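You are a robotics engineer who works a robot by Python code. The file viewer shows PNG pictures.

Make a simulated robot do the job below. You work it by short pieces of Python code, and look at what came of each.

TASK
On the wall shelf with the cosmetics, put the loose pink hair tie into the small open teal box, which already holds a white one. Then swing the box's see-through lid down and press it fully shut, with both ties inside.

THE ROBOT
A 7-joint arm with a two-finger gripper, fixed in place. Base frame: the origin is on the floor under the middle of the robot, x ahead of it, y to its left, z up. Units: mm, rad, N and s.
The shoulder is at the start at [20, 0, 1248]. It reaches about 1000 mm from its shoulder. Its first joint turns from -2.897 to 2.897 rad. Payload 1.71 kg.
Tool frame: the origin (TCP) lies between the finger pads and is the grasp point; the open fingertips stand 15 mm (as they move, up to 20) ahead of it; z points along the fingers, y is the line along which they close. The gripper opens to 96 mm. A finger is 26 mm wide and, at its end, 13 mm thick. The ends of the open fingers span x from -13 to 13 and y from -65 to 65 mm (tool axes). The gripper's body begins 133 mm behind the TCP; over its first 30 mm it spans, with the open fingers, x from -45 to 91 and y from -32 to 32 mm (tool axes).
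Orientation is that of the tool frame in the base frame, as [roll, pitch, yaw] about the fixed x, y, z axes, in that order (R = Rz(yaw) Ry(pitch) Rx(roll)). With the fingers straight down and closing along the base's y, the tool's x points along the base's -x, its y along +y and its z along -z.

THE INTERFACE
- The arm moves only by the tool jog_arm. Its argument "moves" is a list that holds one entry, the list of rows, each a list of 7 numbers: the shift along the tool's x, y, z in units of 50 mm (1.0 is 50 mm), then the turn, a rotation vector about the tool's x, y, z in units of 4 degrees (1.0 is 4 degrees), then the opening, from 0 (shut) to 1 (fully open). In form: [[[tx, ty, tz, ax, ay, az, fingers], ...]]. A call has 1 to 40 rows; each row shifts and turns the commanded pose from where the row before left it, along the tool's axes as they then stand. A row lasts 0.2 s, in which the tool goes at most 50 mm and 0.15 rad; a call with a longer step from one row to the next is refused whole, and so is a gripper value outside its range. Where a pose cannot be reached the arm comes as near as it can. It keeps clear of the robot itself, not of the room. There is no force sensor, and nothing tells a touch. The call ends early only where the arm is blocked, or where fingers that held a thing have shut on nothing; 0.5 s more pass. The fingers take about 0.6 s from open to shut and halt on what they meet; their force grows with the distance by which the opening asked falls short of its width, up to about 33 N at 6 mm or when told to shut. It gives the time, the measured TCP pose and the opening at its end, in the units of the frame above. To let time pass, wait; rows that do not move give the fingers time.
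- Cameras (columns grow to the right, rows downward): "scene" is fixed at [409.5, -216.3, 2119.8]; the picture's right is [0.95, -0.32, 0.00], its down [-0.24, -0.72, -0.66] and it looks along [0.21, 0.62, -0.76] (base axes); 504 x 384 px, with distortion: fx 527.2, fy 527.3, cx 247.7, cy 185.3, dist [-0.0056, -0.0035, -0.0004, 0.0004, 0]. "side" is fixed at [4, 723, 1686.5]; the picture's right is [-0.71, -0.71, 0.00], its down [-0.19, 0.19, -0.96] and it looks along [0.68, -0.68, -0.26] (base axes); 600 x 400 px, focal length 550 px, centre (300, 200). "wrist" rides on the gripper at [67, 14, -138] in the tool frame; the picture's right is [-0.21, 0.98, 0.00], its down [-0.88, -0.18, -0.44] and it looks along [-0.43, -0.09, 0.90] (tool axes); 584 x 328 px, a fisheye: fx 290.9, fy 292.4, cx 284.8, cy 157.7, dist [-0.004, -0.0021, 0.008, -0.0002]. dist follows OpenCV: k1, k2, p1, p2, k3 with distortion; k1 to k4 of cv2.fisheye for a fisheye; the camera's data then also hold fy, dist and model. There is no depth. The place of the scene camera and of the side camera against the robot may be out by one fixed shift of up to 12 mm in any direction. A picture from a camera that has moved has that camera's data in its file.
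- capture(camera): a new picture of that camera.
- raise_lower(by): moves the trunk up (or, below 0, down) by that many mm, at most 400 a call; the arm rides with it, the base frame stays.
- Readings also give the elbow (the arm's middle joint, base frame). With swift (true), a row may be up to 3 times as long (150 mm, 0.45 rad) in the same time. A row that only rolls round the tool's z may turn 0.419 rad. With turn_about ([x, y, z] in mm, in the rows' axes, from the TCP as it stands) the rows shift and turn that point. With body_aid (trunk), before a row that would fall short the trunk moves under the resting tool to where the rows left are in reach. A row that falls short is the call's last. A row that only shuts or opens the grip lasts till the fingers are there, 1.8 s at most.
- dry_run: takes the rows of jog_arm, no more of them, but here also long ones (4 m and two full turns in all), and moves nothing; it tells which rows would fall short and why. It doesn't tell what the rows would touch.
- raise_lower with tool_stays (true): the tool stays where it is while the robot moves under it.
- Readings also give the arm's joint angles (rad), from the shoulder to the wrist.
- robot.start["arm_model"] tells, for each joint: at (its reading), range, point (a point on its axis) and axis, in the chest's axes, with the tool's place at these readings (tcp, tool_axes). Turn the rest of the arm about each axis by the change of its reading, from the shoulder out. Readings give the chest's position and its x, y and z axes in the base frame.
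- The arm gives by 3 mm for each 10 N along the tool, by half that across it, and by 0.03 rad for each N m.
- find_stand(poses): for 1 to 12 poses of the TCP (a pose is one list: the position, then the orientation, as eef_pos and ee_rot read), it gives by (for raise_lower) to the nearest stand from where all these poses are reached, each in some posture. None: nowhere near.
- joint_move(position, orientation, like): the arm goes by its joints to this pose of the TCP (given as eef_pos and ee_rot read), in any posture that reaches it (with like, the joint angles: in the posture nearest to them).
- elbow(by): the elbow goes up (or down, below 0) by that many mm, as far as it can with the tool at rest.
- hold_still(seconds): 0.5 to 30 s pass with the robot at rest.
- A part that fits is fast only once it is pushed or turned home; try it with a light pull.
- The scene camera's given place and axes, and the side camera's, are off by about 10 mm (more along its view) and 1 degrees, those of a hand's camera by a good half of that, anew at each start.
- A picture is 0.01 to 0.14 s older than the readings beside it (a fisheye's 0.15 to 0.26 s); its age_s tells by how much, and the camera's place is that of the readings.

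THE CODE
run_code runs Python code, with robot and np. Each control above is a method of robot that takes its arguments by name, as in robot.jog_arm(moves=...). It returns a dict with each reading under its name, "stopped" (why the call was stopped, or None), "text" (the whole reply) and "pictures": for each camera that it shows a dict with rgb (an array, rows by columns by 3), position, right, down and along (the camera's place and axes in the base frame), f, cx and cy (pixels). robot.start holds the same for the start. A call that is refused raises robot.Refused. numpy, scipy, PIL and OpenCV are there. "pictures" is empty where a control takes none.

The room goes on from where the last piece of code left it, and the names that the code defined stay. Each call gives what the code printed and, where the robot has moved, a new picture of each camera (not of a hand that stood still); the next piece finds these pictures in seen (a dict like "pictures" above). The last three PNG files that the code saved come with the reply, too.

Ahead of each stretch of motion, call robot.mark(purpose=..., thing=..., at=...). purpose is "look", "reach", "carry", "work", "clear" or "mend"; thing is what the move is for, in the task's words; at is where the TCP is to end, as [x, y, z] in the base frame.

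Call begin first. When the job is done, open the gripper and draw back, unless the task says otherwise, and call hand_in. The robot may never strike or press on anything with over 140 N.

Request:
begin()

```text
The code runs in /workdir/runs/start0.
clock: 0.0
eef_pos: [285.1, 219.4, 1567.9]
ee_rot: [-3.141, 0.003, -3.14]
opening: 96.1
joint angles: [-0.927, -0.016, -0.169, 1.147, -0.017, 1.997, 0.749]
elbow: [43.8, 23.1, 1652.8]
trunk travel left (down, up): [-327.0, 58.0]
chest position: [20.7, -0.0, 1247.3]
chest axes: [[0.9999, 0.0004, -0.0165], [-0.0004, 1.0, -0.0001], [0.0165, 0.0001, 0.9999]]
at 0 s; pictures: scene, wrist, side
```

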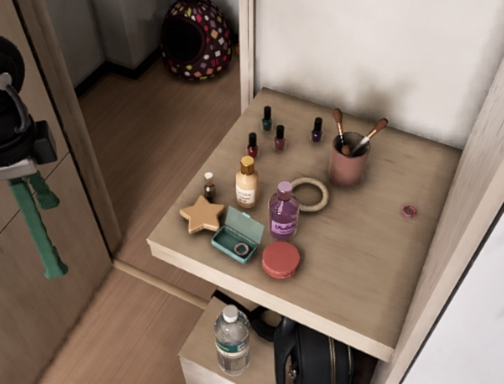

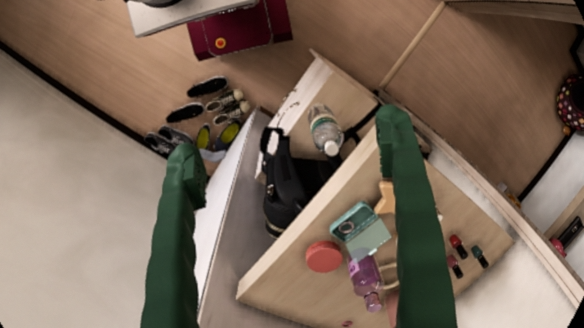

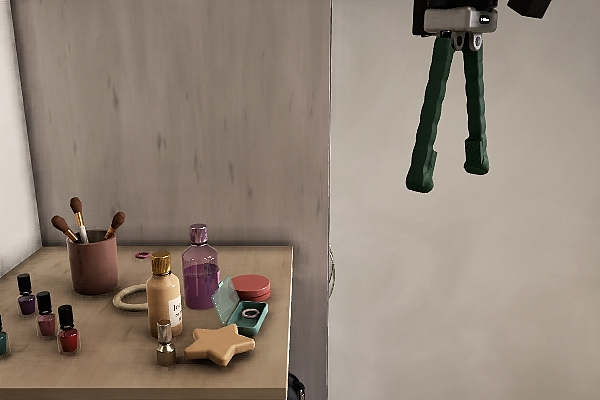

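```python
import numpy as np, cv2
from PIL import Image
S=robot.start
print({k:(v if k not in('pictures',) else None) for k,v in S.items()})
for c,p in S['pictures'].items():
    print(c,{k:v for k,v in p.items() if k!='rgb'})
def crop(p,box,s,name):
    im=Image.fromarray(p['rgb'] if isinstance(p,dict) else p).crop(box)
    im=im.resize((int(im.width*s),int(im.height*s)),Image.BICUBIC); im.save(name)
P0=S['pictures']
crop(P0['scene'],(140,70,480,370),4,'a.png')
crop(P0['side'],(0,180,320,400),4,'b.png')
crop(P0['wrist'],(220,120,520,328),4,'c.png')
```

```text
{'stopped': None, 'text': 'clock: 0.0\neef_pos: [285.1, 219.4, 1567.9]\nee_rot: [-3.141, 0.003, -3.14]\nopening: 96.1\njoint angles: [-0.927, -0.016, -0.169, 1.147, -0.017, 1.997, 0.749]\nelbow: [43.8, 23.1, 1652.8]\ntrunk travel left (down, up): [-327.0, 58.0]\nchest position: [20.7, -0.0, 1247.3]\nchest axes: [[0.9999, 0.0004, -0.0165], [-0.0004, 1.0, -0.0001], [0.0165, 0.0001, 0.9999]]', 'clock': 0.0, 'eef_pos': [285.1, 219.4, 1567.9], 'ee_rot': [-3.141, 0.003, -3.14], 'opening': 96.1, 'joint angles': [-0.927, -0.016, -0.169, 1.147, -0.017, 1.997, 0.749], 'elbow': [43.8, 23.1, 1652.8], 'trunk travel left (down, up)': [-327.0, 58.0], 'chest position': [20.7, -0.0, 1247.3], 'chest axes': [[0.9999, 0.0004, -0.0165], [-0.0004, 1.0, -0.0001], [0.0165, 0.0001, 0.9999]], 'pictures': None, 'arm_model': {'at': [-0.9266, -0.01606, -0.16877, 1.14738, -0.01745, 1.99613, 0.74927], 'range': [[-2.86234, 2.86234], [-1.46608, 2.05949], [-2.56563, 2.56563], [0.03491, 2.56563], [-2.86234, 2.86234], [-2.00713, 2.00713], [-3.00197, 3.00197]], 'point': [[2.2, -0.1, -168.9], [-0.7, -0.1, 0.5], [-3.8, -1.7, 121.2], [16.8, 21.1, 403.9], [74.7, 76.9, 485.7], [224.1, 219.4, 585.8], [226.6, 219.4, 515.8]], 'axis': [[0.0165, 0.0001, -0.9999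], [-0.7995, 0.6006, -0.0132], [-0.0262, -0.0129, 0.9996], [-0.6873, 0.7264, -0.0086], [0.6511, 0.6212, 0.4362], [-0.6815, 0.7314, -0.0244], [0.0357, 0.0, -0.9994]], 'slides': [False, False, False, False, False, False, False], 'tcp': [233.3, 219.4, 328.9], 'tool_axes': [[-0.9994, -0.0011, -0.0357], [-0.0011, 1.0, 0.0], [0.0357, 0.0, -0.9994]]}}
scene {'position': array([ 409.5, -216.3, 2119.8]), 'right': array([ 0.9489, -0.3155,  0.    ]), 'down': array([-0.2384, -0.7169, -0.6552]), 'along': array([ 0.2067,  0.6217, -0.7555]), 'f': 527.2, 'cx': 247.7, 'cy': 185.3, 'fy': 527.3, 'dist': array([-0.0056, -0.0035, -0.0004,  0.0004,  0.    ]), 'model': 'radial', 'age_s': 0.07}
wrist {'position': array([ 216.4,  233.7, 1706.2]), 'right': array([0.2056, 0.9787, 0.0011]), 'down': array([ 0.8751, -0.1843,  0.4477]), 'along': array([ 0.4383, -0.0911, -0.8942]), 'f': 290.9, 'cx': 284.8, 'cy': 157.7, 'fy': 292.4, 'dist': array([-0.004 , -0.0021,  0.008 , -0.0002]), 'model': 'fisheye', 'age_s': 0.165}
side {'position': array([   4. ,  723. , 1686.5]), 'right': array([-0.7056, -0.7086,  0.    ]), 'down': array([-0.1864,  0.1856, -0.9648]), 'along': array([ 0.6836, -0.6808, -0.2631]), 'f': 549.5, 'cx': 300.0, 'cy': 200.0, 'age_s': 0.092}
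at 0 s; pictures: a.png, b.png, c.png
```

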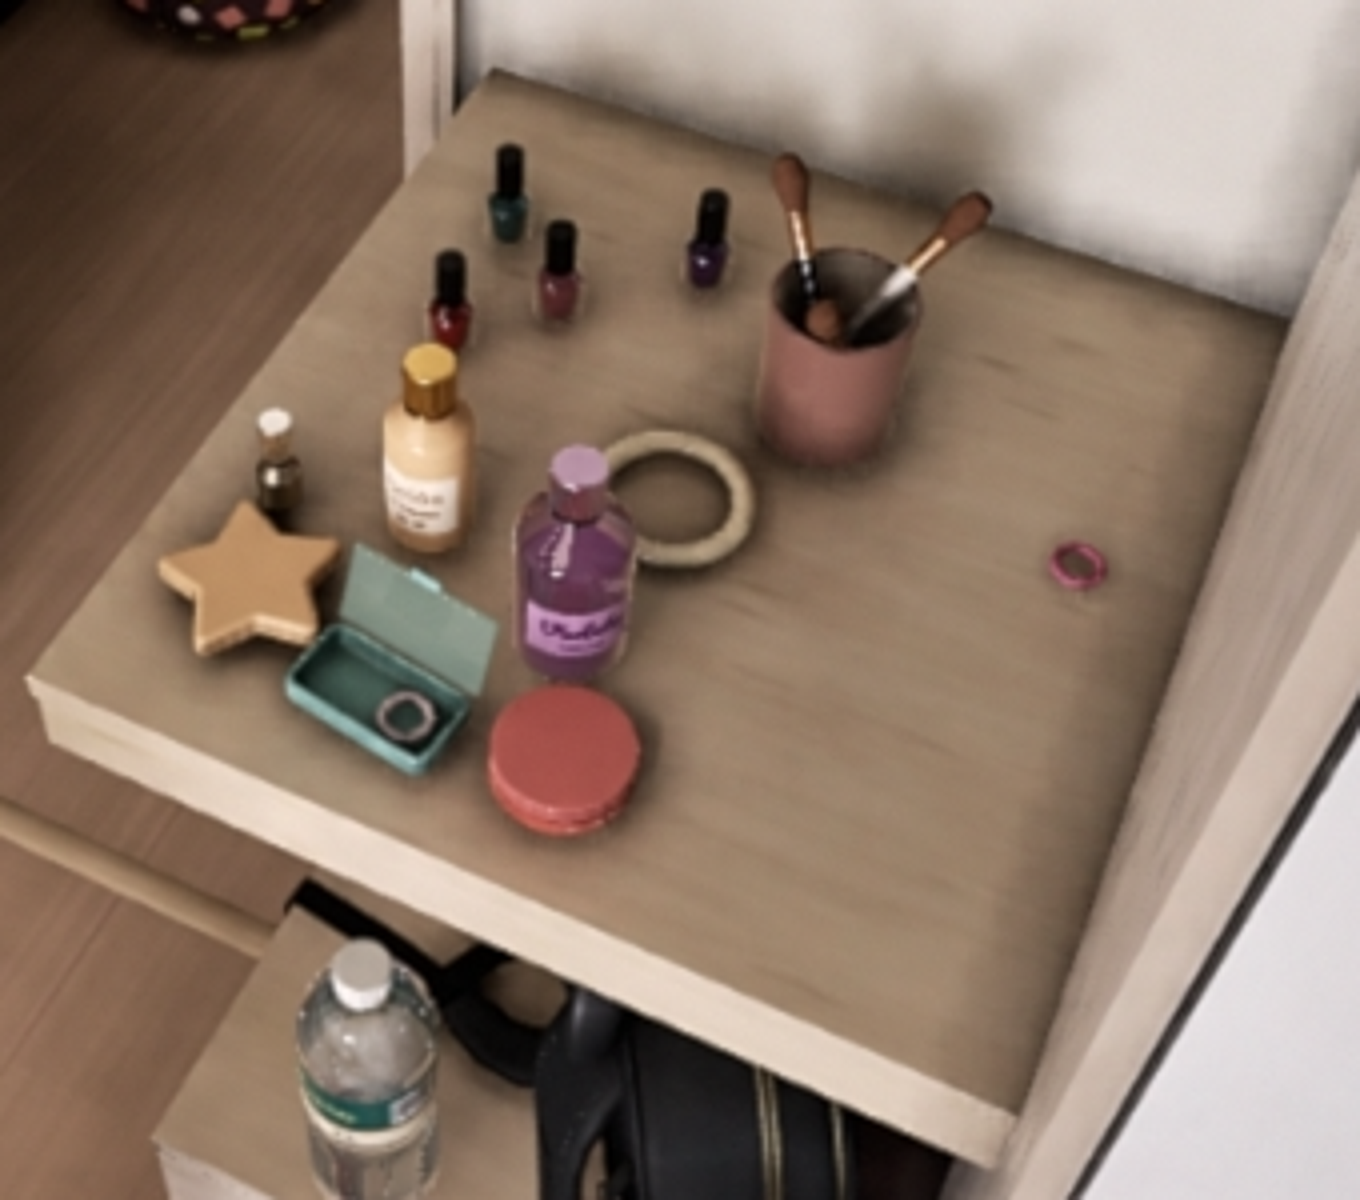

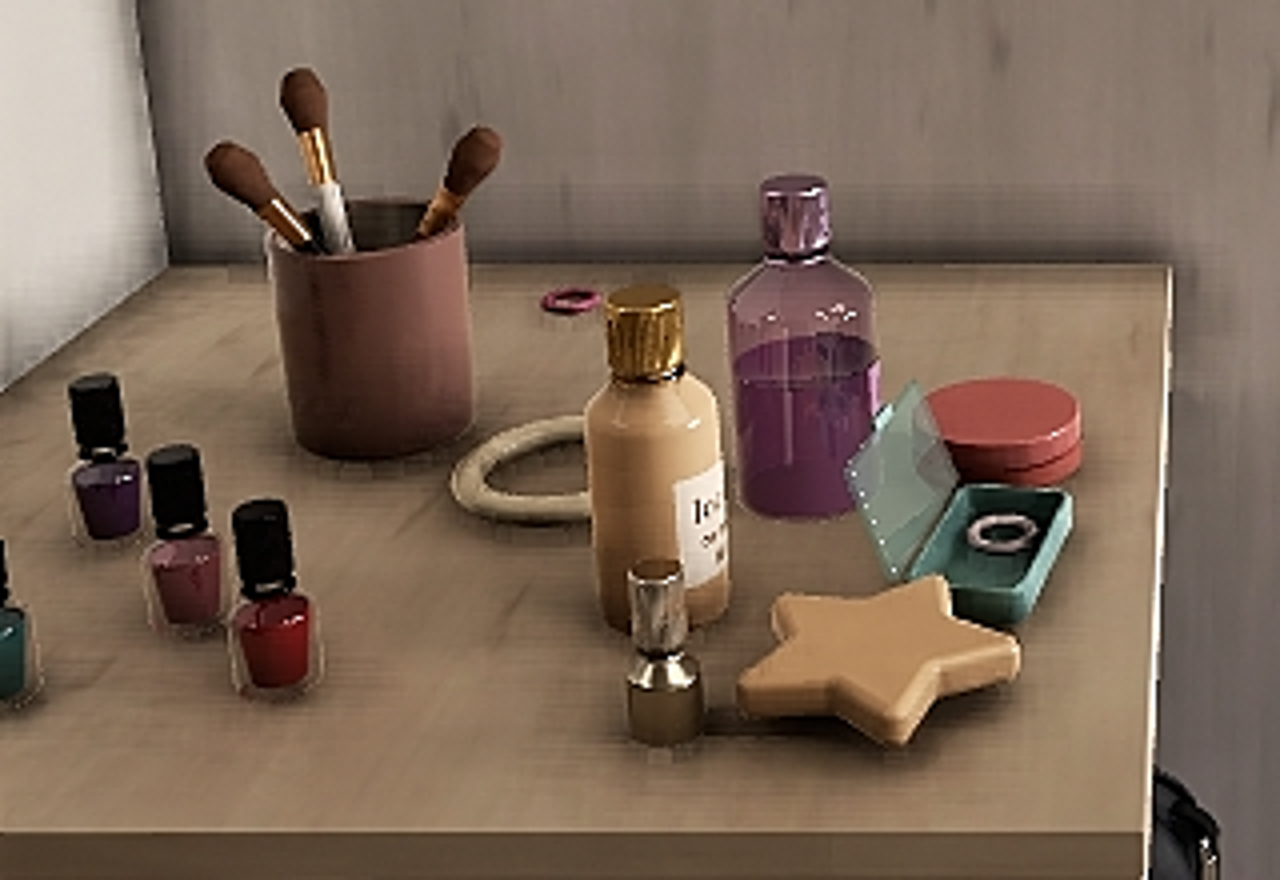

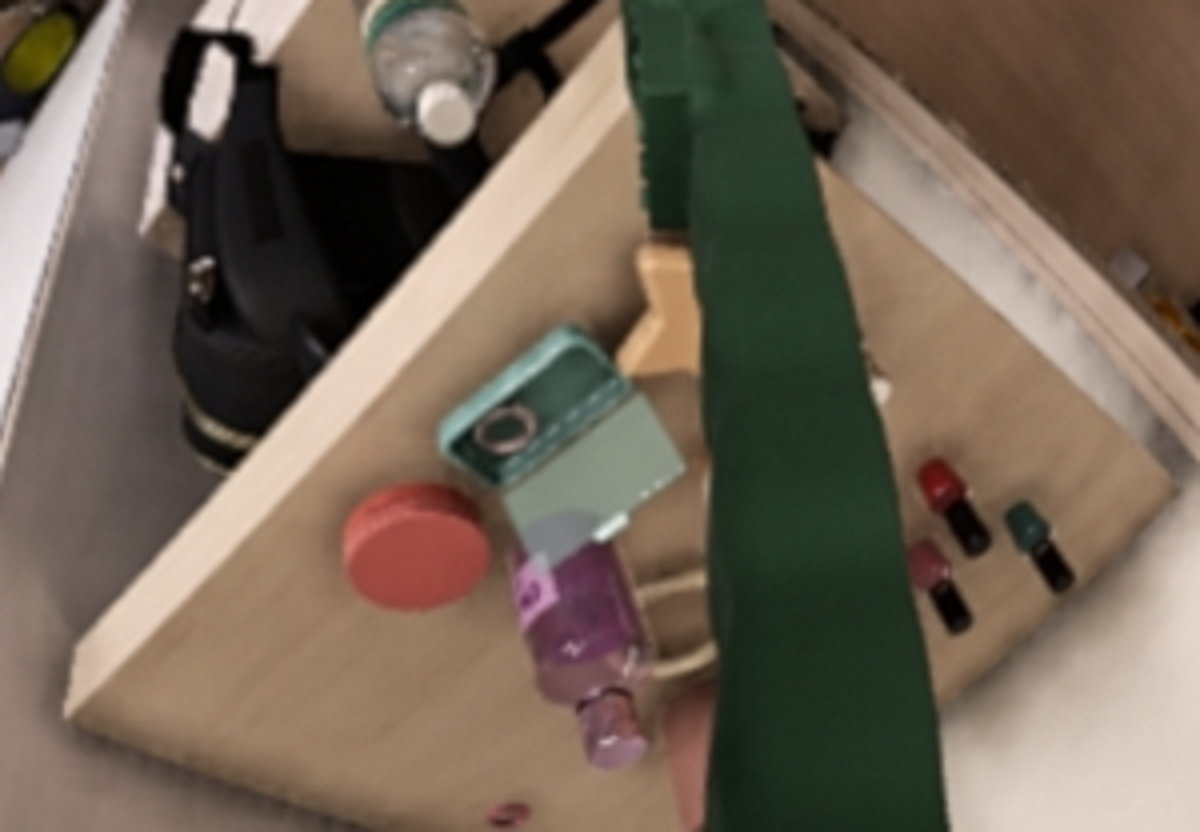

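```python
from scipy.spatial.transform import Rotation as Ro
from scipy.optimize import least_squares
np.set_printoptions(precision=3,suppress=True,linewidth=160)
def camR(p): return np.stack([p['right'],p['down'],p['along']],1).astype(float)
def K(p): return np.array([[p['f'],0,p['cx']],[0,p.get('fy',p['f']),p['cy']],[0,0,1.]])
def ray(p,uv):
    uv=np.array(uv,float).reshape(1,1,2)
    m=p.get('model')
    if m=='fisheye': n=cv2.fisheye.undistortPoints(uv,K(p),np.array(p['dist'],float)).ravel()
    elif m=='radial': n=cv2.undistortPoints(uv,K(p),np.array(p['dist'],float)).ravel()
    else: n=(uv.ravel()-[p['cx'],p['cy']])/p['f']
    d=camR(p)@np.array([n[0],n[1],1]); return np.array(p['position'],float),d/np.linalg.norm(d)
def proj(p,X):
    X=np.atleast_2d(np.array(X,float)); c=(X-p['position'])@camR(p)
    m=p.get('model')
    if m=='fisheye':
        r=np.hypot(c[:,0],c[:,1]); th=np.arctan2(r,c[:,2]); k=p['dist']
        td=th*(1+k[0]*th**2+k[1]*th**4+k[2]*th**6+k[3]*th**8)
        n=c[:,:2]*(td/np.maximum(r,1e-9))[:,None]
    elif m=='radial':
        n=c[:,:2]/c[:,2:]; k=p['dist']; r2=(n**2).sum(1); x,y=n.T
        f=1+k[0]*r2+k[1]*r2**2
        n=np.stack([x*f+2*k[2]*x*y+k[3]*(r2+2*x*x), y*f+k[2]*(r2+2*y*y)+2*k[3]*x*y],1)
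    else: n=c[:,:2]/c[:,2:]
    o=n*[p['f'],p.get('fy',p['f'])]+[p['cx'],p['cy']]
    return o[0] if len(o)==1 else o
def tri(obs):
    A=np.zeros((3,3));b=np.zeros(3)
    for p,uv in obs:
        o,d=ray(p,uv);M=np.eye(3)-np.outer(d,d);A+=M;b+=M@o
    X=np.linalg.solve(A,b)
    return X,[np.round(proj(p,X)-uv,1) for p,uv in obs]
def onz(p,uv,z):
    o,d=ray(p,uv);return o+d*(z-o[2])/d[2]
A=lambda x,y:(140+x/4-.5,70+y/4-.5)
B=lambda x,y:(x/4-.5,180+y/4-.5)
C=lambda x,y:(220+x/4-.5,120+y/4-.5)
sc,sd,wr=P0['scene'],P0['side'],P0['wrist']
feat={
'pink':(A(1078,566),B(571,300),C(508,815)),
'white':(A(406,716),B(1002,533),C(505,429)),
'redtop':(A(564,746),B(1002,408),C(417,558)),
'purpcap':(A(580,466),B(795,183),C(618,748)),
'goldcap':(A(429,362),B(645,295),None),
'lidL':(A(357,544),B(847,468),C(686,467)),
'lidR':(A(499,625),B(915,380),C(541,571)),
'shelfFR':(A(1018,1116),B(1171,266),C(66,717)),
'shelfFL':(A(28,680),B(1143,833),None),
'shelfBR':(A(1288,320),B(168,266),None),
'shelfBL':(A(494,69),None,C(1175,487)),
'redpolish':(A(451,260),B(260,507),C(975,545)),
'pinkpolish':(A(562,228),B(174,452),C(958,622)),
'purppolish':(A(714,197),B(95,381),None),
'smallcap':(A(275,421),B(655,570),None),
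}
for k,v in feat.items():
    obs=[(p,uv) for p,uv in zip((sc,sd,wr),v) if uv is not None]
    print(k,*tri(obs))
```

```text
pink [ 885.938  259.686 1328.636] [array([-0.9,  8. ]), array([-1.8, -3. ]), array([3.8, 1.2])]
white [ 556.33   277.971 1333.209] [array([-2.7,  8.1]), array([-2.8, -2.4]), array([5. , 2.9])]
redtop [ 611.939  231.198 1348.526] [array([-3.1,  8.9]), array([-2.7, -2. ]), array([4.9, 3.5])]
purpcap [ 642.396  299.497 1447.8  ] [array([-1.8,  8.3]), array([-3.2, -2.4]), array([4.2, 2.8])]
goldcap [ 604.602  387.705 1441.657] [array([-2.1,  5.3]), array([-6.2, -4.8])]
lidL [ 555.649  343.504 1379.24 ] [array([-2.4,  7.4]), array([-3.6, -2. ]), array([4.1, 3.1])]
lidR [ 600.322  281.208 1378.514] [array([-2.6,  8. ]), array([-3.2, -2.1]), array([4.2, 3. ])]
shelfFR [ 725.437   28.949 1326.527] [array([-2.9,  9.9]), array([-1.2, -2.5]), array([5. , 2.3])]
shelfFL [ 401.842  362.144 1327.858] [array([-3.3,  4.2]), array([-7.7, -3.8])]
shelfBR [1073.955  375.098 1328.608] [array([-1.7,  5.2]), array([-4.5, -4. ])]
shelfBL [ 760.208  715.377 1314.94 ] [array([1. , 4.7]), array([3.8, 1.3])]
redpolish [ 652.93   495.079 1384.849] [array([-1.3,  7.3]), array([-4.7, -2.7]), array([3.2, 2.4])]
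pinkpolish [ 713.347  498.43  1384.993] [array([-1.1,  7.5]), array([-4.6, -2.9]), array([3. , 2.3])]
purppolish [ 794.515  497.246 1389.245] [array([-1.5,  5.4]), array([-6.3, -5.3])]
smallcap [ 541.221  427.8   1382.822] [array([-2.4,  5. ]), array([-7.3, -4.9])]
at 0 s; pictures: none, as the robot has not moved
```

```python
crop(P0['side'],(380,0,580,210),5,'a.png')
crop(P0['scene'],(0,20,130,300),4,'b.png')
crop(P0['wrist'],(130,80,470,260),4,'c.png')
```

```text
at 0 s; pictures: a.png, b.png, c.png
```

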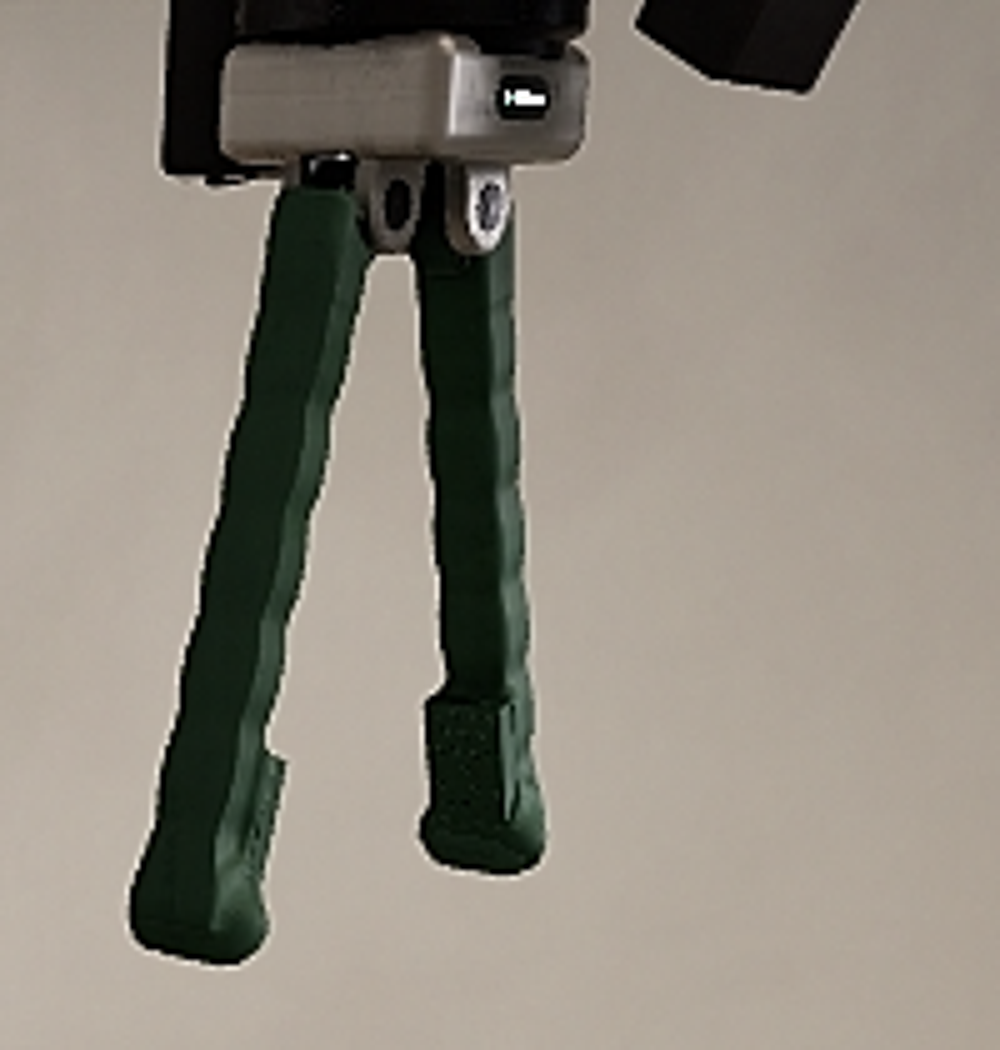

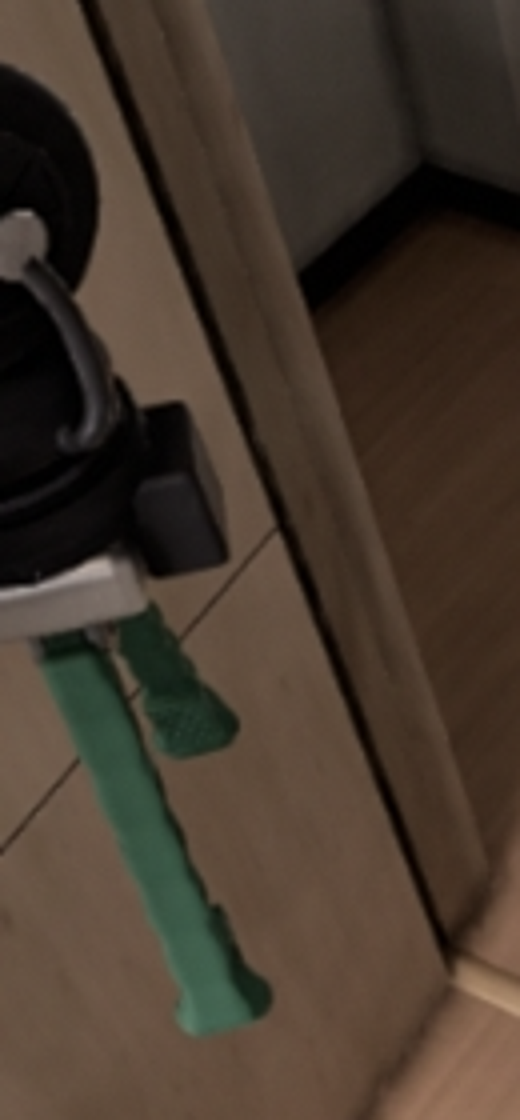

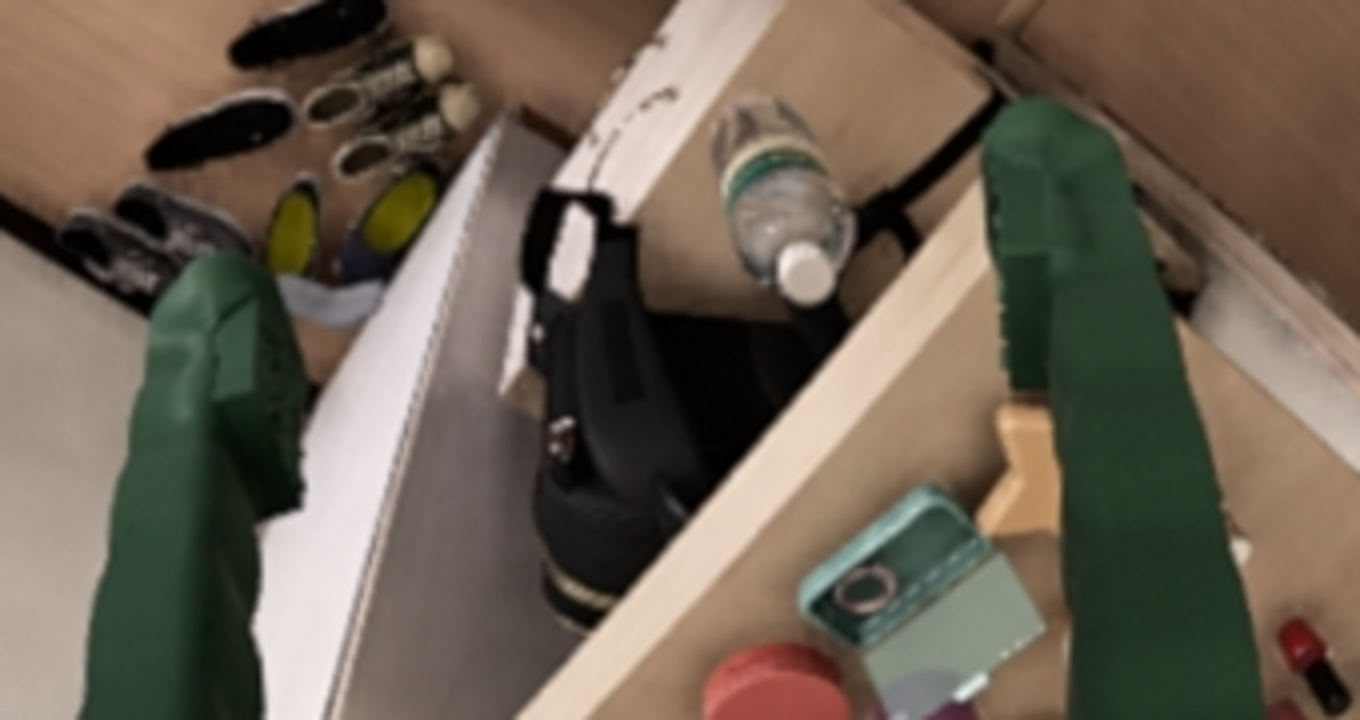

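```python
AM=S['arm_model']
q0=np.array(AM['at']);rng=np.array(AM['range']);pts=np.array(AM['point']);axs=np.array(AM['axis']);axs/=np.linalg.norm(axs,axis=1)[:,None]
CH=np.array(S['chest axes']).T; CP=np.array(S['chest position'])
def fk(q,CP=CP,CH=CH,full=False):
    R=np.eye(3);t=np.zeros(3);J=[]
    for i in range(7):
        J.append(CP+CH@(R@pts[i]+t))
        Ri=Ro.from_rotvec(axs[i]*(q[i]-q0[i])).as_matrix()
        t=t+R@(pts[i]-Ri@pts[i]);R=R@Ri
    p=CP+CH@(R@np.array(AM['tcp'])+t);Rt=CH@R@np.array(AM['tool_axes']).T
    return (p,Rt,np.array(J)) if full else (p,Rt)
print(fk(q0,full=True))
def Rtool(az,tilt,roll=0):
    # z: tilt from straight down toward azimuth az; roll 0: tool +x (camera) on the upper/far side
    az,tilt,roll=np.radians([az,tilt,roll])
    h=np.array([np.cos(az),np.sin(az),0]);up=np.array([0,0,1.])
    z=h*np.sin(tilt)-up*np.cos(tilt);x=h*np.cos(tilt)+up*np.sin(tilt);y=np.cross(z,x)
    return np.stack([x,y,z],1)@Ro.from_rotvec([0,0,roll]).as_matrix()
eul=lambda R:Ro.from_matrix(R).as_euler('xyz')
for tilt in (0,20,30,35,40,45,50,60):
    for roll in (0,180):
        try:
            r=robot.find_stand(poses=[[886,260,1345]+list(eul(Rtool(20,tilt,roll)))])
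            print(tilt,roll,r['text'][:200])
        except robot.Refused as e: print(tilt,roll,'ref',e)
```

```text
(array([ 259.316,  219.526, 1572.296]), array([[-1.   , -0.001,  0.019],
       [-0.002,  1.   , -0.   ],
       [-0.019, -0.   , -1.   ]]), array([[  20.113,   -0.116, 1078.381],
       [  20.008,   -0.1  , 1247.812],
       [  18.901,   -1.689, 1368.551],
       [  44.154,   21.147, 1650.88 ],
       [ 103.376,   76.978, 1731.711],
       [ 254.356,  219.548, 1829.322],
       [ 255.7  ,  219.542, 1759.288]]))
0 0 by: None
0 180 by: None
20 0 by: None
20 180 by: None
30 0 by: None
30 180 by: None
35 0 by: None
35 180 by: None
40 0 by: None
40 180 by: None
45 0 by: None
45 180 by: None
50 0 by: None
50 180 by: None
60 0 by: None
60 180 by: None
at 0 s; pictures: scene, wrist, side
```

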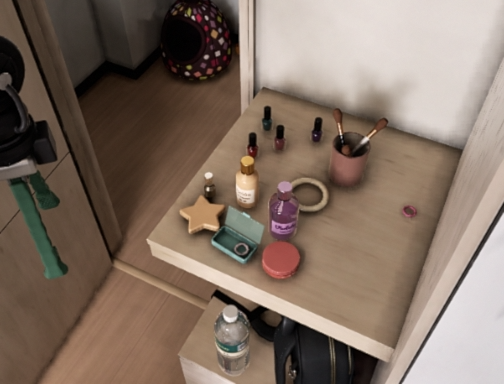

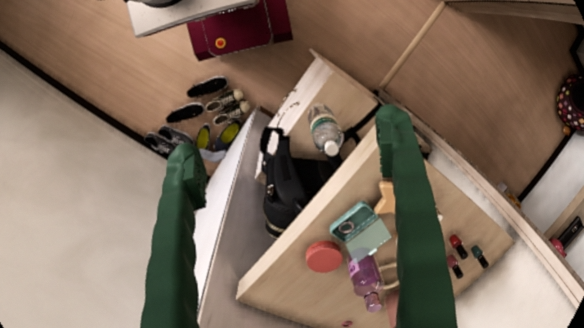

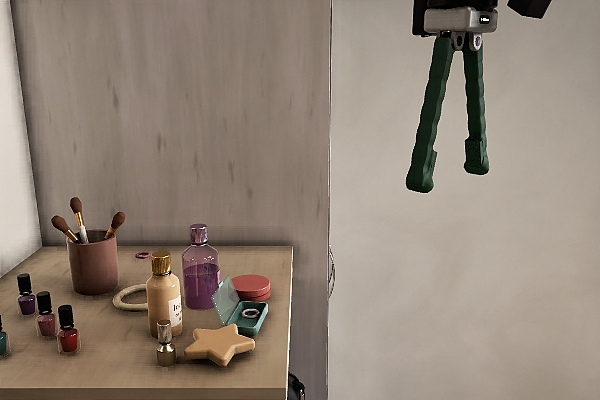

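```python
for tcp in ([285.1,219.4,1567.9],[259.3,219.5,1572.3]):
    for s in (1,-1):
        X=np.array(tcp)+[0,57*s,-9]
        print(tcp,s,(proj(sd,X)+.5-[380,0])*5,(proj(sc,X)+.5-[0,20])*4,(proj(wr,X)+.5-[130,80])*4)
print(tri([(sd,(380+200/5-.5,925/5-.5)),(sc,(200/4-.5,20+730/4-.5))]))
print(tri([(sd,(380+483/5-.5,840/5-.5)),(sc,(223/4-.5,20+1005/4-.5))]))
for tilt in (65,70,75,80,90):
    for roll in (0,180):
        r=robot.find_stand(poses=[[886,260,1345]+list(eul(Rtool(20,tilt,roll)))])
        print(tilt,roll,r['text'][:200])
for x in (500,600,700,750,800,850):
  for tilt in (0,30,50):
    r=robot.find_stand(poses=[[x,260,1345]+list(eul(Rtool(20,tilt,0)))])
    print(x,tilt,r['text'][:200])
```

```text
[285.1, 219.4, 1567.9] 1 [215.07  939.346] [175.193 794.481] [1014.983  215.564]
[285.1, 219.4, 1567.9] -1 [502.204 851.706] [ 203.513 1080.804] [248.983 361.822]
[259.3, 219.5, 1572.3] 1 [335.201 940.147] [ 91.157 805.715] [1010.439   47.158]
[259.3, 219.5, 1572.3] -1 [615.696 849.593] [ 110.368 1097.153] [181.054 216.281]
(array([ 289.92 ,  289.703, 1565.938]), [array([-8.7, -2.8]), array([-4.8,  4.6])])
(array([ 288.437,  179.835, 1564.887]), [array([-6.3, -1.1]), array([-4.7,  3.7])])
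65 0 by: 0.0
65 180 by: 0.0
70 0 by: 0.0
70 180 by: 0.0
75 0 by: 0.0
75 180 by: 0.0
80 0 by: 0.0
80 180 by: 0.0
solution.py:74: UserWarning: Gimbal lock detected. Setting third angle to zero since it is not possible to uniquely determine all angles.
90 0 by: 0.0
90 180 by: 0.0
500 0 by: 0.0
500 30 by: 0.0
500 50 by: 0.0
600 0 by: None
600 30 by: 0.0
600 50 by: 0.0
700 0 by: None
700 30 by: 0.0
700 50 by: 0.0
750 0 by: None
750 30 by: None
750 50 by: 0.0
800 0 by: None
800 30 by: None
800 50 by: 0.0
850 0 by: None
850 30 by: None
850 50 by: None
at 0 s; pictures: scene, wrist, side
```

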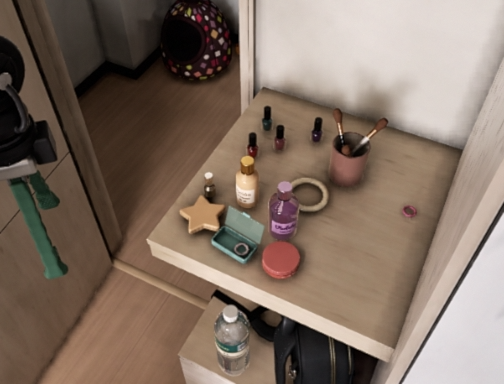

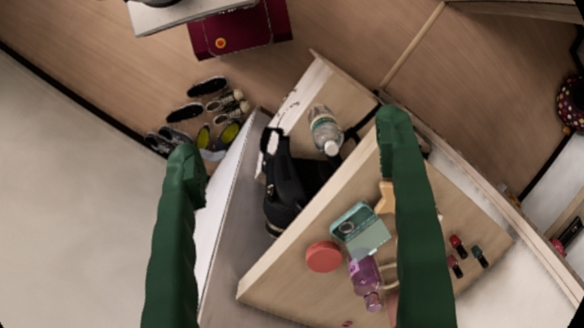

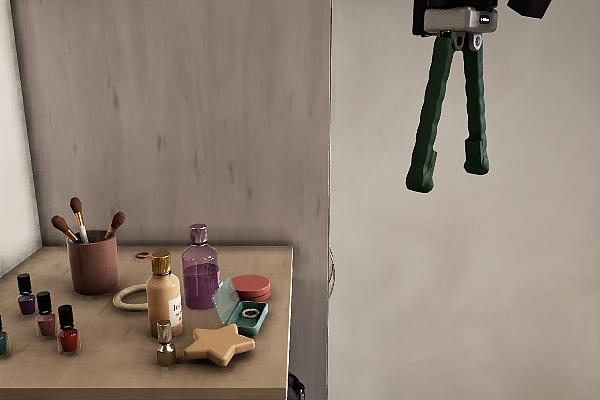

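```python
from PIL import ImageDraw
def zoom(p,box,s,name,marks=None,grid=10,gain=1.0,lines=None):
    rgb=p['rgb'] if isinstance(p,dict) else p
    a=np.array(rgb).astype(float)
    if gain!=1: a=255*(a/255)**(1/gain)
    im=Image.fromarray(a.clip(0,255).astype(np.uint8)).crop(box)
    im=im.resize((int(im.width*s),int(im.height*s)),Image.BICUBIC)
    d=ImageDraw.Draw(im)
    T=lambda u,v:((u+.5-box[0])*s,(v+.5-box[1])*s)
    if grid:
        for u in range(-(-box[0]//grid)*grid,box[2],grid):
            x,_=T(u,0);d.line([(x,0),(x,8)],fill=(255,255,0));d.text((x+2,8),str(u),fill=(255,255,0))
            for v in range(-(-box[1]//grid)*grid,box[3],grid):
                x,y=T(u,v);d.ellipse([x-1,y-1,x+1,y+1],fill=(255,255,0))
        for v in range(-(-box[1]//grid)*grid,box[3],grid):
            _,y=T(0,v);d.line([(0,y),(8,y)],fill=(255,255,0));d.text((10,y-5),str(v),fill=(255,255,0))
    if marks is not None:
        for u,v in np.atleast_2d(marks):
            x,y=T(u,v);d.ellipse([x-2,y-2,x+2,y+2],fill=(255,0,0))
    if lines is not None:
        for L in lines: d.line([T(u,v) for u,v in L],fill=(0,255,255),width=1)
    if name: im.save(name)
    return im
def avgcap(c,n=8):
    ps=[robot.capture(camera=c)['pictures'][c] for i in range(n)]
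    p=dict(ps[-1]);p['rgb']=np.mean([q['rgb'] for q in ps],0).round().astype(np.uint8);return p
sc,sd,wr=avgcap('scene'),avgcap('side'),avgcap('wrist')
zoom(sc,(170,180,310,290),9,'a.png')
zoom(sd,(175,260,285,375),10,'b.png')
zoom(wr,(295,175,405,290),10,'c.png')
```

```text
at 0 s; pictures: a.png, b.png, c.png
```

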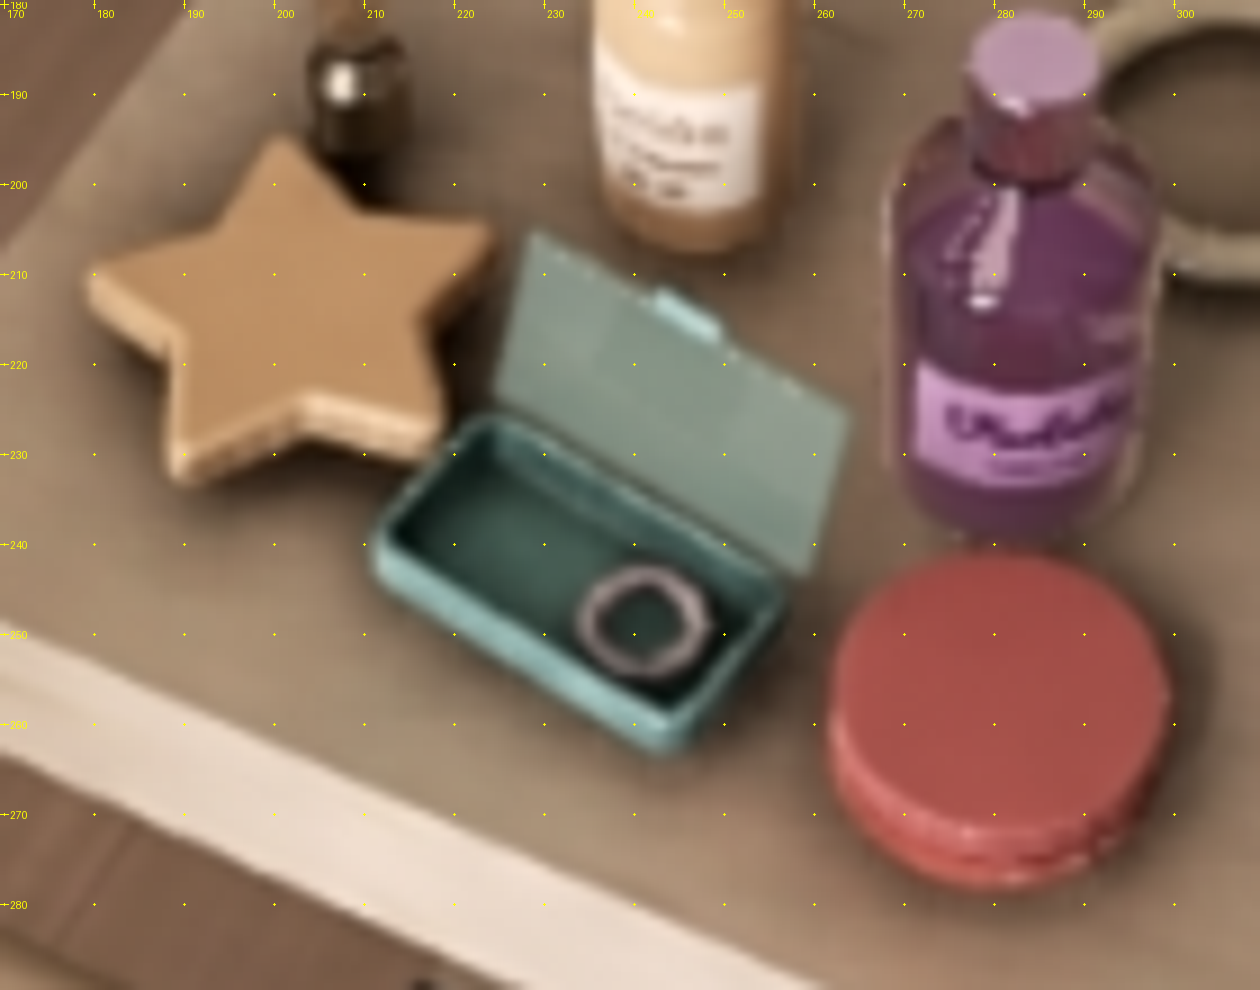

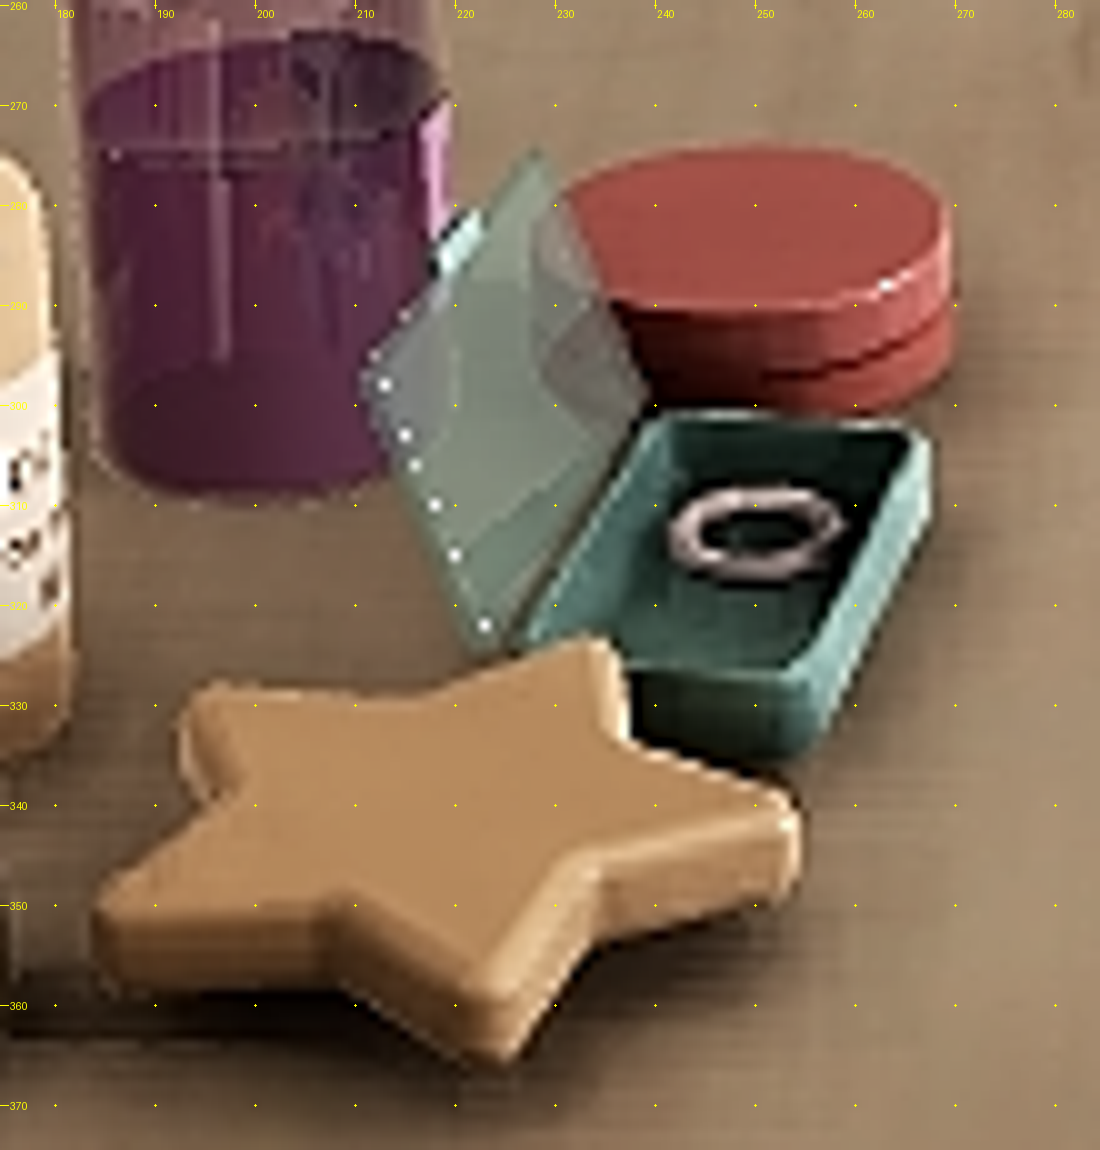

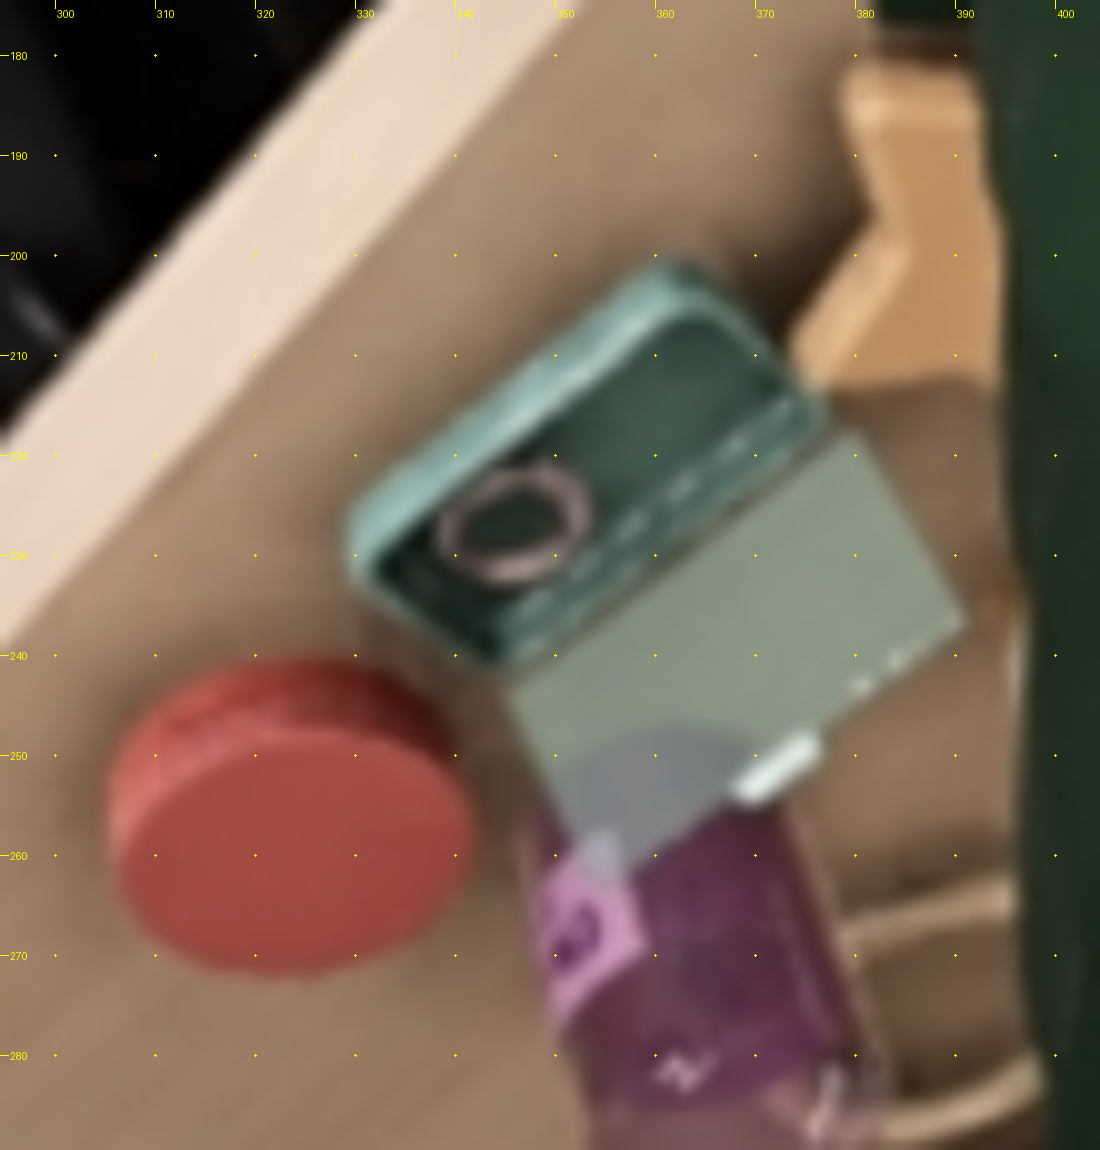

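```python
IM={'sc':('scene',sc),'sd':('side',sd),'w0':('wrist',wr)}
OB={}
for k,v in feat.items():
    OB[k]={n:uv for n,uv in zip(('sc','sd','w0'),v) if uv is not None}
OB['white']={'sc':(241.0,248.5),'sd':(250.0,312.7),'w0':(345.9,226.7)}
OB['redtop']={'sc':(280.8,256.4),'sd':(248.9,282.3),'w0':(324.2,259.7)}
OB['lidL']={'sc':(228.7,205.0),'sd':(211.1,296.6),'w0':(391.0,236.5)}
OB['lidR']={'sc':(264.2,225.6),'sd':(228.0,273.9),'w0':(354.8,263.4)}
OB['hinL']={'sc':(224.2,223.0),'sd':(223.0,325.0),'w0':(379.7,217.3)}
OB['hinR']={'sc':(258.9,243.8),'sd':(239.0,299.0),'w0':(345.3,243.6)}
OB['tab']={'sc':(246.0,214.6),'sd':(220.0,283.8),'w0':(372.1,251.3)}
KNOWN=[] # (image, 3D point, uv, sigma px)
t0=np.array([285.1,219.4,1567.9])
KNOWN+=[('sd',t0+[0,58,-8],(380+200/5-.5,925/5-.5),2),('sd',t0+[0,-58,-8],(380+483/5-.5,838/5-.5),2),
('sc',t0+[0,58,-8],(199/4-.5,20+733/4-.5),2),('sc',t0+[0,-58,-8],(223/4-.5,20+1008/4-.5),2),
('w0',t0+[0,58,-8],(130+1047/4-.5,80+195/4-.5),6),('w0',t0+[0,-58,-8],(130+235/4-.5,80+345/4-.5),6)]
ONSHELF={'shelfFR':0,'shelfFL':0,'shelfBR':0,'shelfBL':0,'pink':2.2}
def adj(p,d):
    q=dict(p);R=camR(p);q['position']=np.array(p['position'])+R@d[:3]
    R=R@Ro.from_rotvec(d[3:]).as_matrix();q['right'],q['down'],q['along']=R.T;return q
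CI={'scene':0,'side':1,'wrist':2}
def BA(verbose=True,extra=None):
    names=list(OB)
    X0=np.array([tri([(IM[n][1],uv) for n,uv in OB[k].items()])[0] for k in names])
    x0=np.r_[np.zeros(18),1328,X0.ravel()]
    def res(x,show=False):
        D=x[:18].reshape(3,6);zs=x[18];X=dict(zip(names,x[19:].reshape(-1,3)))
        cams={n:adj(p,D[CI[c]]) for n,(c,p) in IM.items()}
        r=[D[0]/[9,9,12,.012,.012,.012],D[1]/[9,9,12,.012,.012,.012],D[2]/[3.5,3.5,4.5,.007,.007,.007]]
        for k in names:
            e={n:proj(cams[n],X[k])-uv for n,uv in OB[k].items()}
            r+=[v/.6 for v in e.values()]
            if show: print(k,X[k].round(1),{n:v.round(1).tolist() for n,v in e.items()})
        for n,P,uv,s in KNOWN:
            r.append((proj(cams[n],P)-uv)/s)
            if show: print(n,(proj(cams[n],P)-uv).round(1),end=';')
        r.append([(X[k][2]-zs-h)/.7 for k,h in ONSHELF.items()])
        r.append([(X['lidL'][2]-X['lidR'][2])/.7,(X['hinL'][2]-X['hinR'][2])/.7])
        if extra: r.append(extra(cams,X,zs,D))
        return np.concatenate(r)
    s=least_squares(res,x0,loss='soft_l1',f_scale=2,x_scale='jac')
    if verbose: res(s.x,True)
    cov=np.linalg.inv(s.jac.T@s.jac);sg=np.sqrt(np.diag(cov))
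    D=s.x[:18].reshape(3,6);print('\nD',D,'zs',s.x[18],sg[18],'pink sd',sg[19:22],'wrist sd',sg[12:18])
    return D,s.x[18],dict(zip(names,s.x[19:].reshape(-1,3)))
D,ZS,X=BA()
```

```text
pink [ 885.9  253.6 1319.5] {'sc': [0.3, 0.0], 'sd': [0.1, 0.1], 'w0': [0.2, -0.6]}
white [ 554.5  271.6 1325.5] {'sc': [0.1, 0.0], 'sd': [0.1, -0.0], 'w0': [0.1, -0.0]}
redtop [ 612.1  224.9 1339.5] {'sc': [-0.1, 0.0], 'sd': [0.0, 0.1], 'w0': [0.0, 0.2]}
purpcap [ 640.1  293.5 1441.4] {'sc': [-0.2, 0.1], 'sd': [-0.1, 0.2], 'w0': [-0.0, 0.4]}
goldcap [ 601.8  379.2 1432. ] {'sc': [-0.0, 0.1], 'sd': [-0.0, -0.0]}
lidL [ 553.4  337.8 1372.8] {'sc': [-0.0, -0.2], 'sd': [0.0, 0.1], 'w0': [-0.2, 0.0]}
lidR [ 598.7  274.7 1372.7] {'sc': [-0.0, -0.4], 'sd': [-0.1, -0.0], 'w0': [-0.4, -0.1]}
shelfFR [ 726.1   20.1 1317.1] {'sc': [-0.1, 0.4], 'sd': [-0.0, -0.1], 'w0': [0.5, 0.1]}
shelfFL [ 397.7  351.9 1316.9] {'sc': [0.0, -0.2], 'sd': [0.1, -0.0]}
shelfBR [1074.5  364.9 1316.9] {'sc': [-0.0, -0.1], 'sd': [0.1, -0.0]}
shelfBL [ 746.5  695.7 1316.9] {'sc': [-0.2, -0.1], 'w0': [-0.1, 0.3]}
redpolish [ 650.2  490.  1378.6] {'sc': [0.1, -0.1], 'sd': [0.1, 0.1], 'w0': [0.1, 0.1]}
pinkpolish [ 710.6  493.2 1378.6] {'sc': [-0.1, 0.2], 'sd': [-0.0, 0.1], 'w0': [0.1, 0.2]}
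purppolish [ 792.8  489.5 1378.4] {'sc': [-0.1, 0.3], 'sd': [-0.1, -0.1]}
smallcap [ 538.   419.4 1372.4] {'sc': [-0.1, 0.1], 'sd': [-0.1, -0.1]}
hinL [ 541.1  329.7 1333.7] {'sc': [0.1, -0.1], 'sd': [-0.1, -0.3], 'w0': [-0.0, -0.4]}
hinR [ 586.2  265.9 1333.8] {'sc': [-0.0, -0.1], 'sd': [-0.1, 0.2], 'w0': [-0.3, 0.0]}
tab [ 576.1  305.8 1374.2] {'sc': [0.2, -0.0], 'sd': [0.1, -0.1], 'w0': [0.2, -0.2]}
sd [-0.4  0.3];sd [1.  0.1];sc [-0.7 -0.4];sc [1.3 1.1];w0 [-2.4  1.6];w0 [0.2 2.3];
D [[ -0.77   14.083 -10.039  -0.009  -0.003   0.005]
 [ -0.026   1.351  -3.616  -0.      0.004   0.002]
 [ -1.652   2.333   4.093   0.003   0.006  -0.001]] zs 1317.0109865448233 3.787203102997676 pink sd [8.472 3.84  3.831] wrist sd [1.799 1.812 2.709 0.004 0.005 0.005]
at 0 s; pictures: none, as the robot has not moved
```

```python
p_m,R_m=fk(q0);R_r=Ro.from_euler('xyz',S['ee_rot']).as_matrix()
Rc=R_r@R_m.T; CH2=Rc@CH; CP2=np.array(S['eef_pos'])+Rc@(CP-p_m)
print(CP2,Ro.from_matrix(Rc).as_rotvec())
def ik(p,R,qi,dz=0,w=1e-3):
    def r(q):
        a,b=fk(q,CP2+[0,0,dz],CH2)
        return np.r_[(a-p),300*Ro.from_matrix(b@R.T).as_rotvec(),w*300*(q-qi)]
    s=least_squares(r,np.clip(qi,rng[:,0]+1e-3,rng[:,1]-1e-3),bounds=(rng[:,0],rng[:,1]))
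    return s.x,np.linalg.norm(s.fun[:6])
for dz in (0,55):
  for tilt in (50,55,58,60,63,66):
    for az in (20,26):
        q,e=ik(np.array([880,252,1336]),Rtool(az,tilt),np.array([-.3,1.1,0,.4,0,.7,2.9]),dz)
        print(dz,tilt,az,q.round(2),round(e,1))
for tilt in (56,58,60,61,62,63,64):
    print(tilt,robot.find_stand(poses=[[880,252,1336]+list(eul(Rtool(24,tilt)))])['text'])
for tilt in (0,5,10,15,20):
    print(tilt,robot.find_stand(poses=[[590,318,1380]+list(eul(Rtool(38,tilt)))])['text'])
```

```text
[  41.25   -0.32 1246.9 ] [-0.001  0.016  0.   ]
0 50 20 [-0.3   0.9  -0.06  0.65  0.15  0.7   3.  ] 0.0
0 50 26 [-0.21  0.92  0.11  0.62  0.11  0.74  2.88] 0.0
0 55 20 [-0.27  0.83  0.02  0.85  0.1   0.49  3.  ] 0.0
0 55 26 [-0.18  0.85  0.17  0.82  0.12  0.53  2.83] 0.0
0 58 20 [-0.26  0.8   0.04  0.93  0.1   0.38  2.99] 0.0
0 58 26 [-0.15  0.82  0.21  0.91  0.12  0.42  2.81] 0.0
0 60 20 [-0.25  0.79  0.06  0.98  0.1   0.31  2.98] 0.0
0 60 26 [-0.13  0.81  0.25  0.96  0.12  0.35  2.8 ] 0.0
0 63 20 [-0.23  0.77  0.09  1.05  0.1   0.21  2.96] 0.0
0 63 26 [-0.09  0.8   0.32  1.03  0.09  0.24  2.78] 0.0
0 66 20 [-0.21  0.76  0.12  1.11  0.09  0.11  2.95] 0.0
0 66 26 [-0.05  0.8   0.39  1.09  0.04  0.15  2.79] 0.0
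55 50 20 [-0.28  0.89 -0.    0.83  0.11  0.53  3.  ] 0.0
55 50 26 [-0.19  0.91  0.14  0.81  0.11  0.56  2.85] 0.0
55 55 20 [-0.26  0.85  0.04  0.98  0.1   0.35  2.98] 0.0
55 55 26 [-0.15  0.86  0.21  0.95  0.11  0.38  2.81] 0.0
55 58 20 [-0.24  0.83  0.07  1.05  0.1   0.24  2.97] 0.0
55 58 26 [-0.12  0.85  0.27  1.02  0.09  0.28  2.8 ] 0.0
55 60 20 [-0.23  0.82  0.09  1.09  0.09  0.18  2.96] 0.0
55 60 26 [-0.09  0.85  0.31  1.07  0.07  0.21  2.79] 0.0
55 63 20 [-0.21  0.81  0.12  1.14  0.08  0.08  2.95] 0.0
55 63 26 [-0.05  0.85  0.38  1.12  0.02  0.12  2.8 ] 0.0
55 66 20 [-0.19  0.81  0.16  1.19  0.05 -0.02  2.96] 0.0
55 66 26 [-0.02  0.85  0.43  1.17 -0.04  0.03  2.83] 0.0
56 by: None
58 by: None
60 by: None
61 by: 0.0
62 by: 0.0
63 by: 0.0
64 by: 0.0
0 by: None
5 by: None
10 by: None
15 by: 0.0
20 by: 0.0
at 0 s; pictures: scene, wrist, side
```

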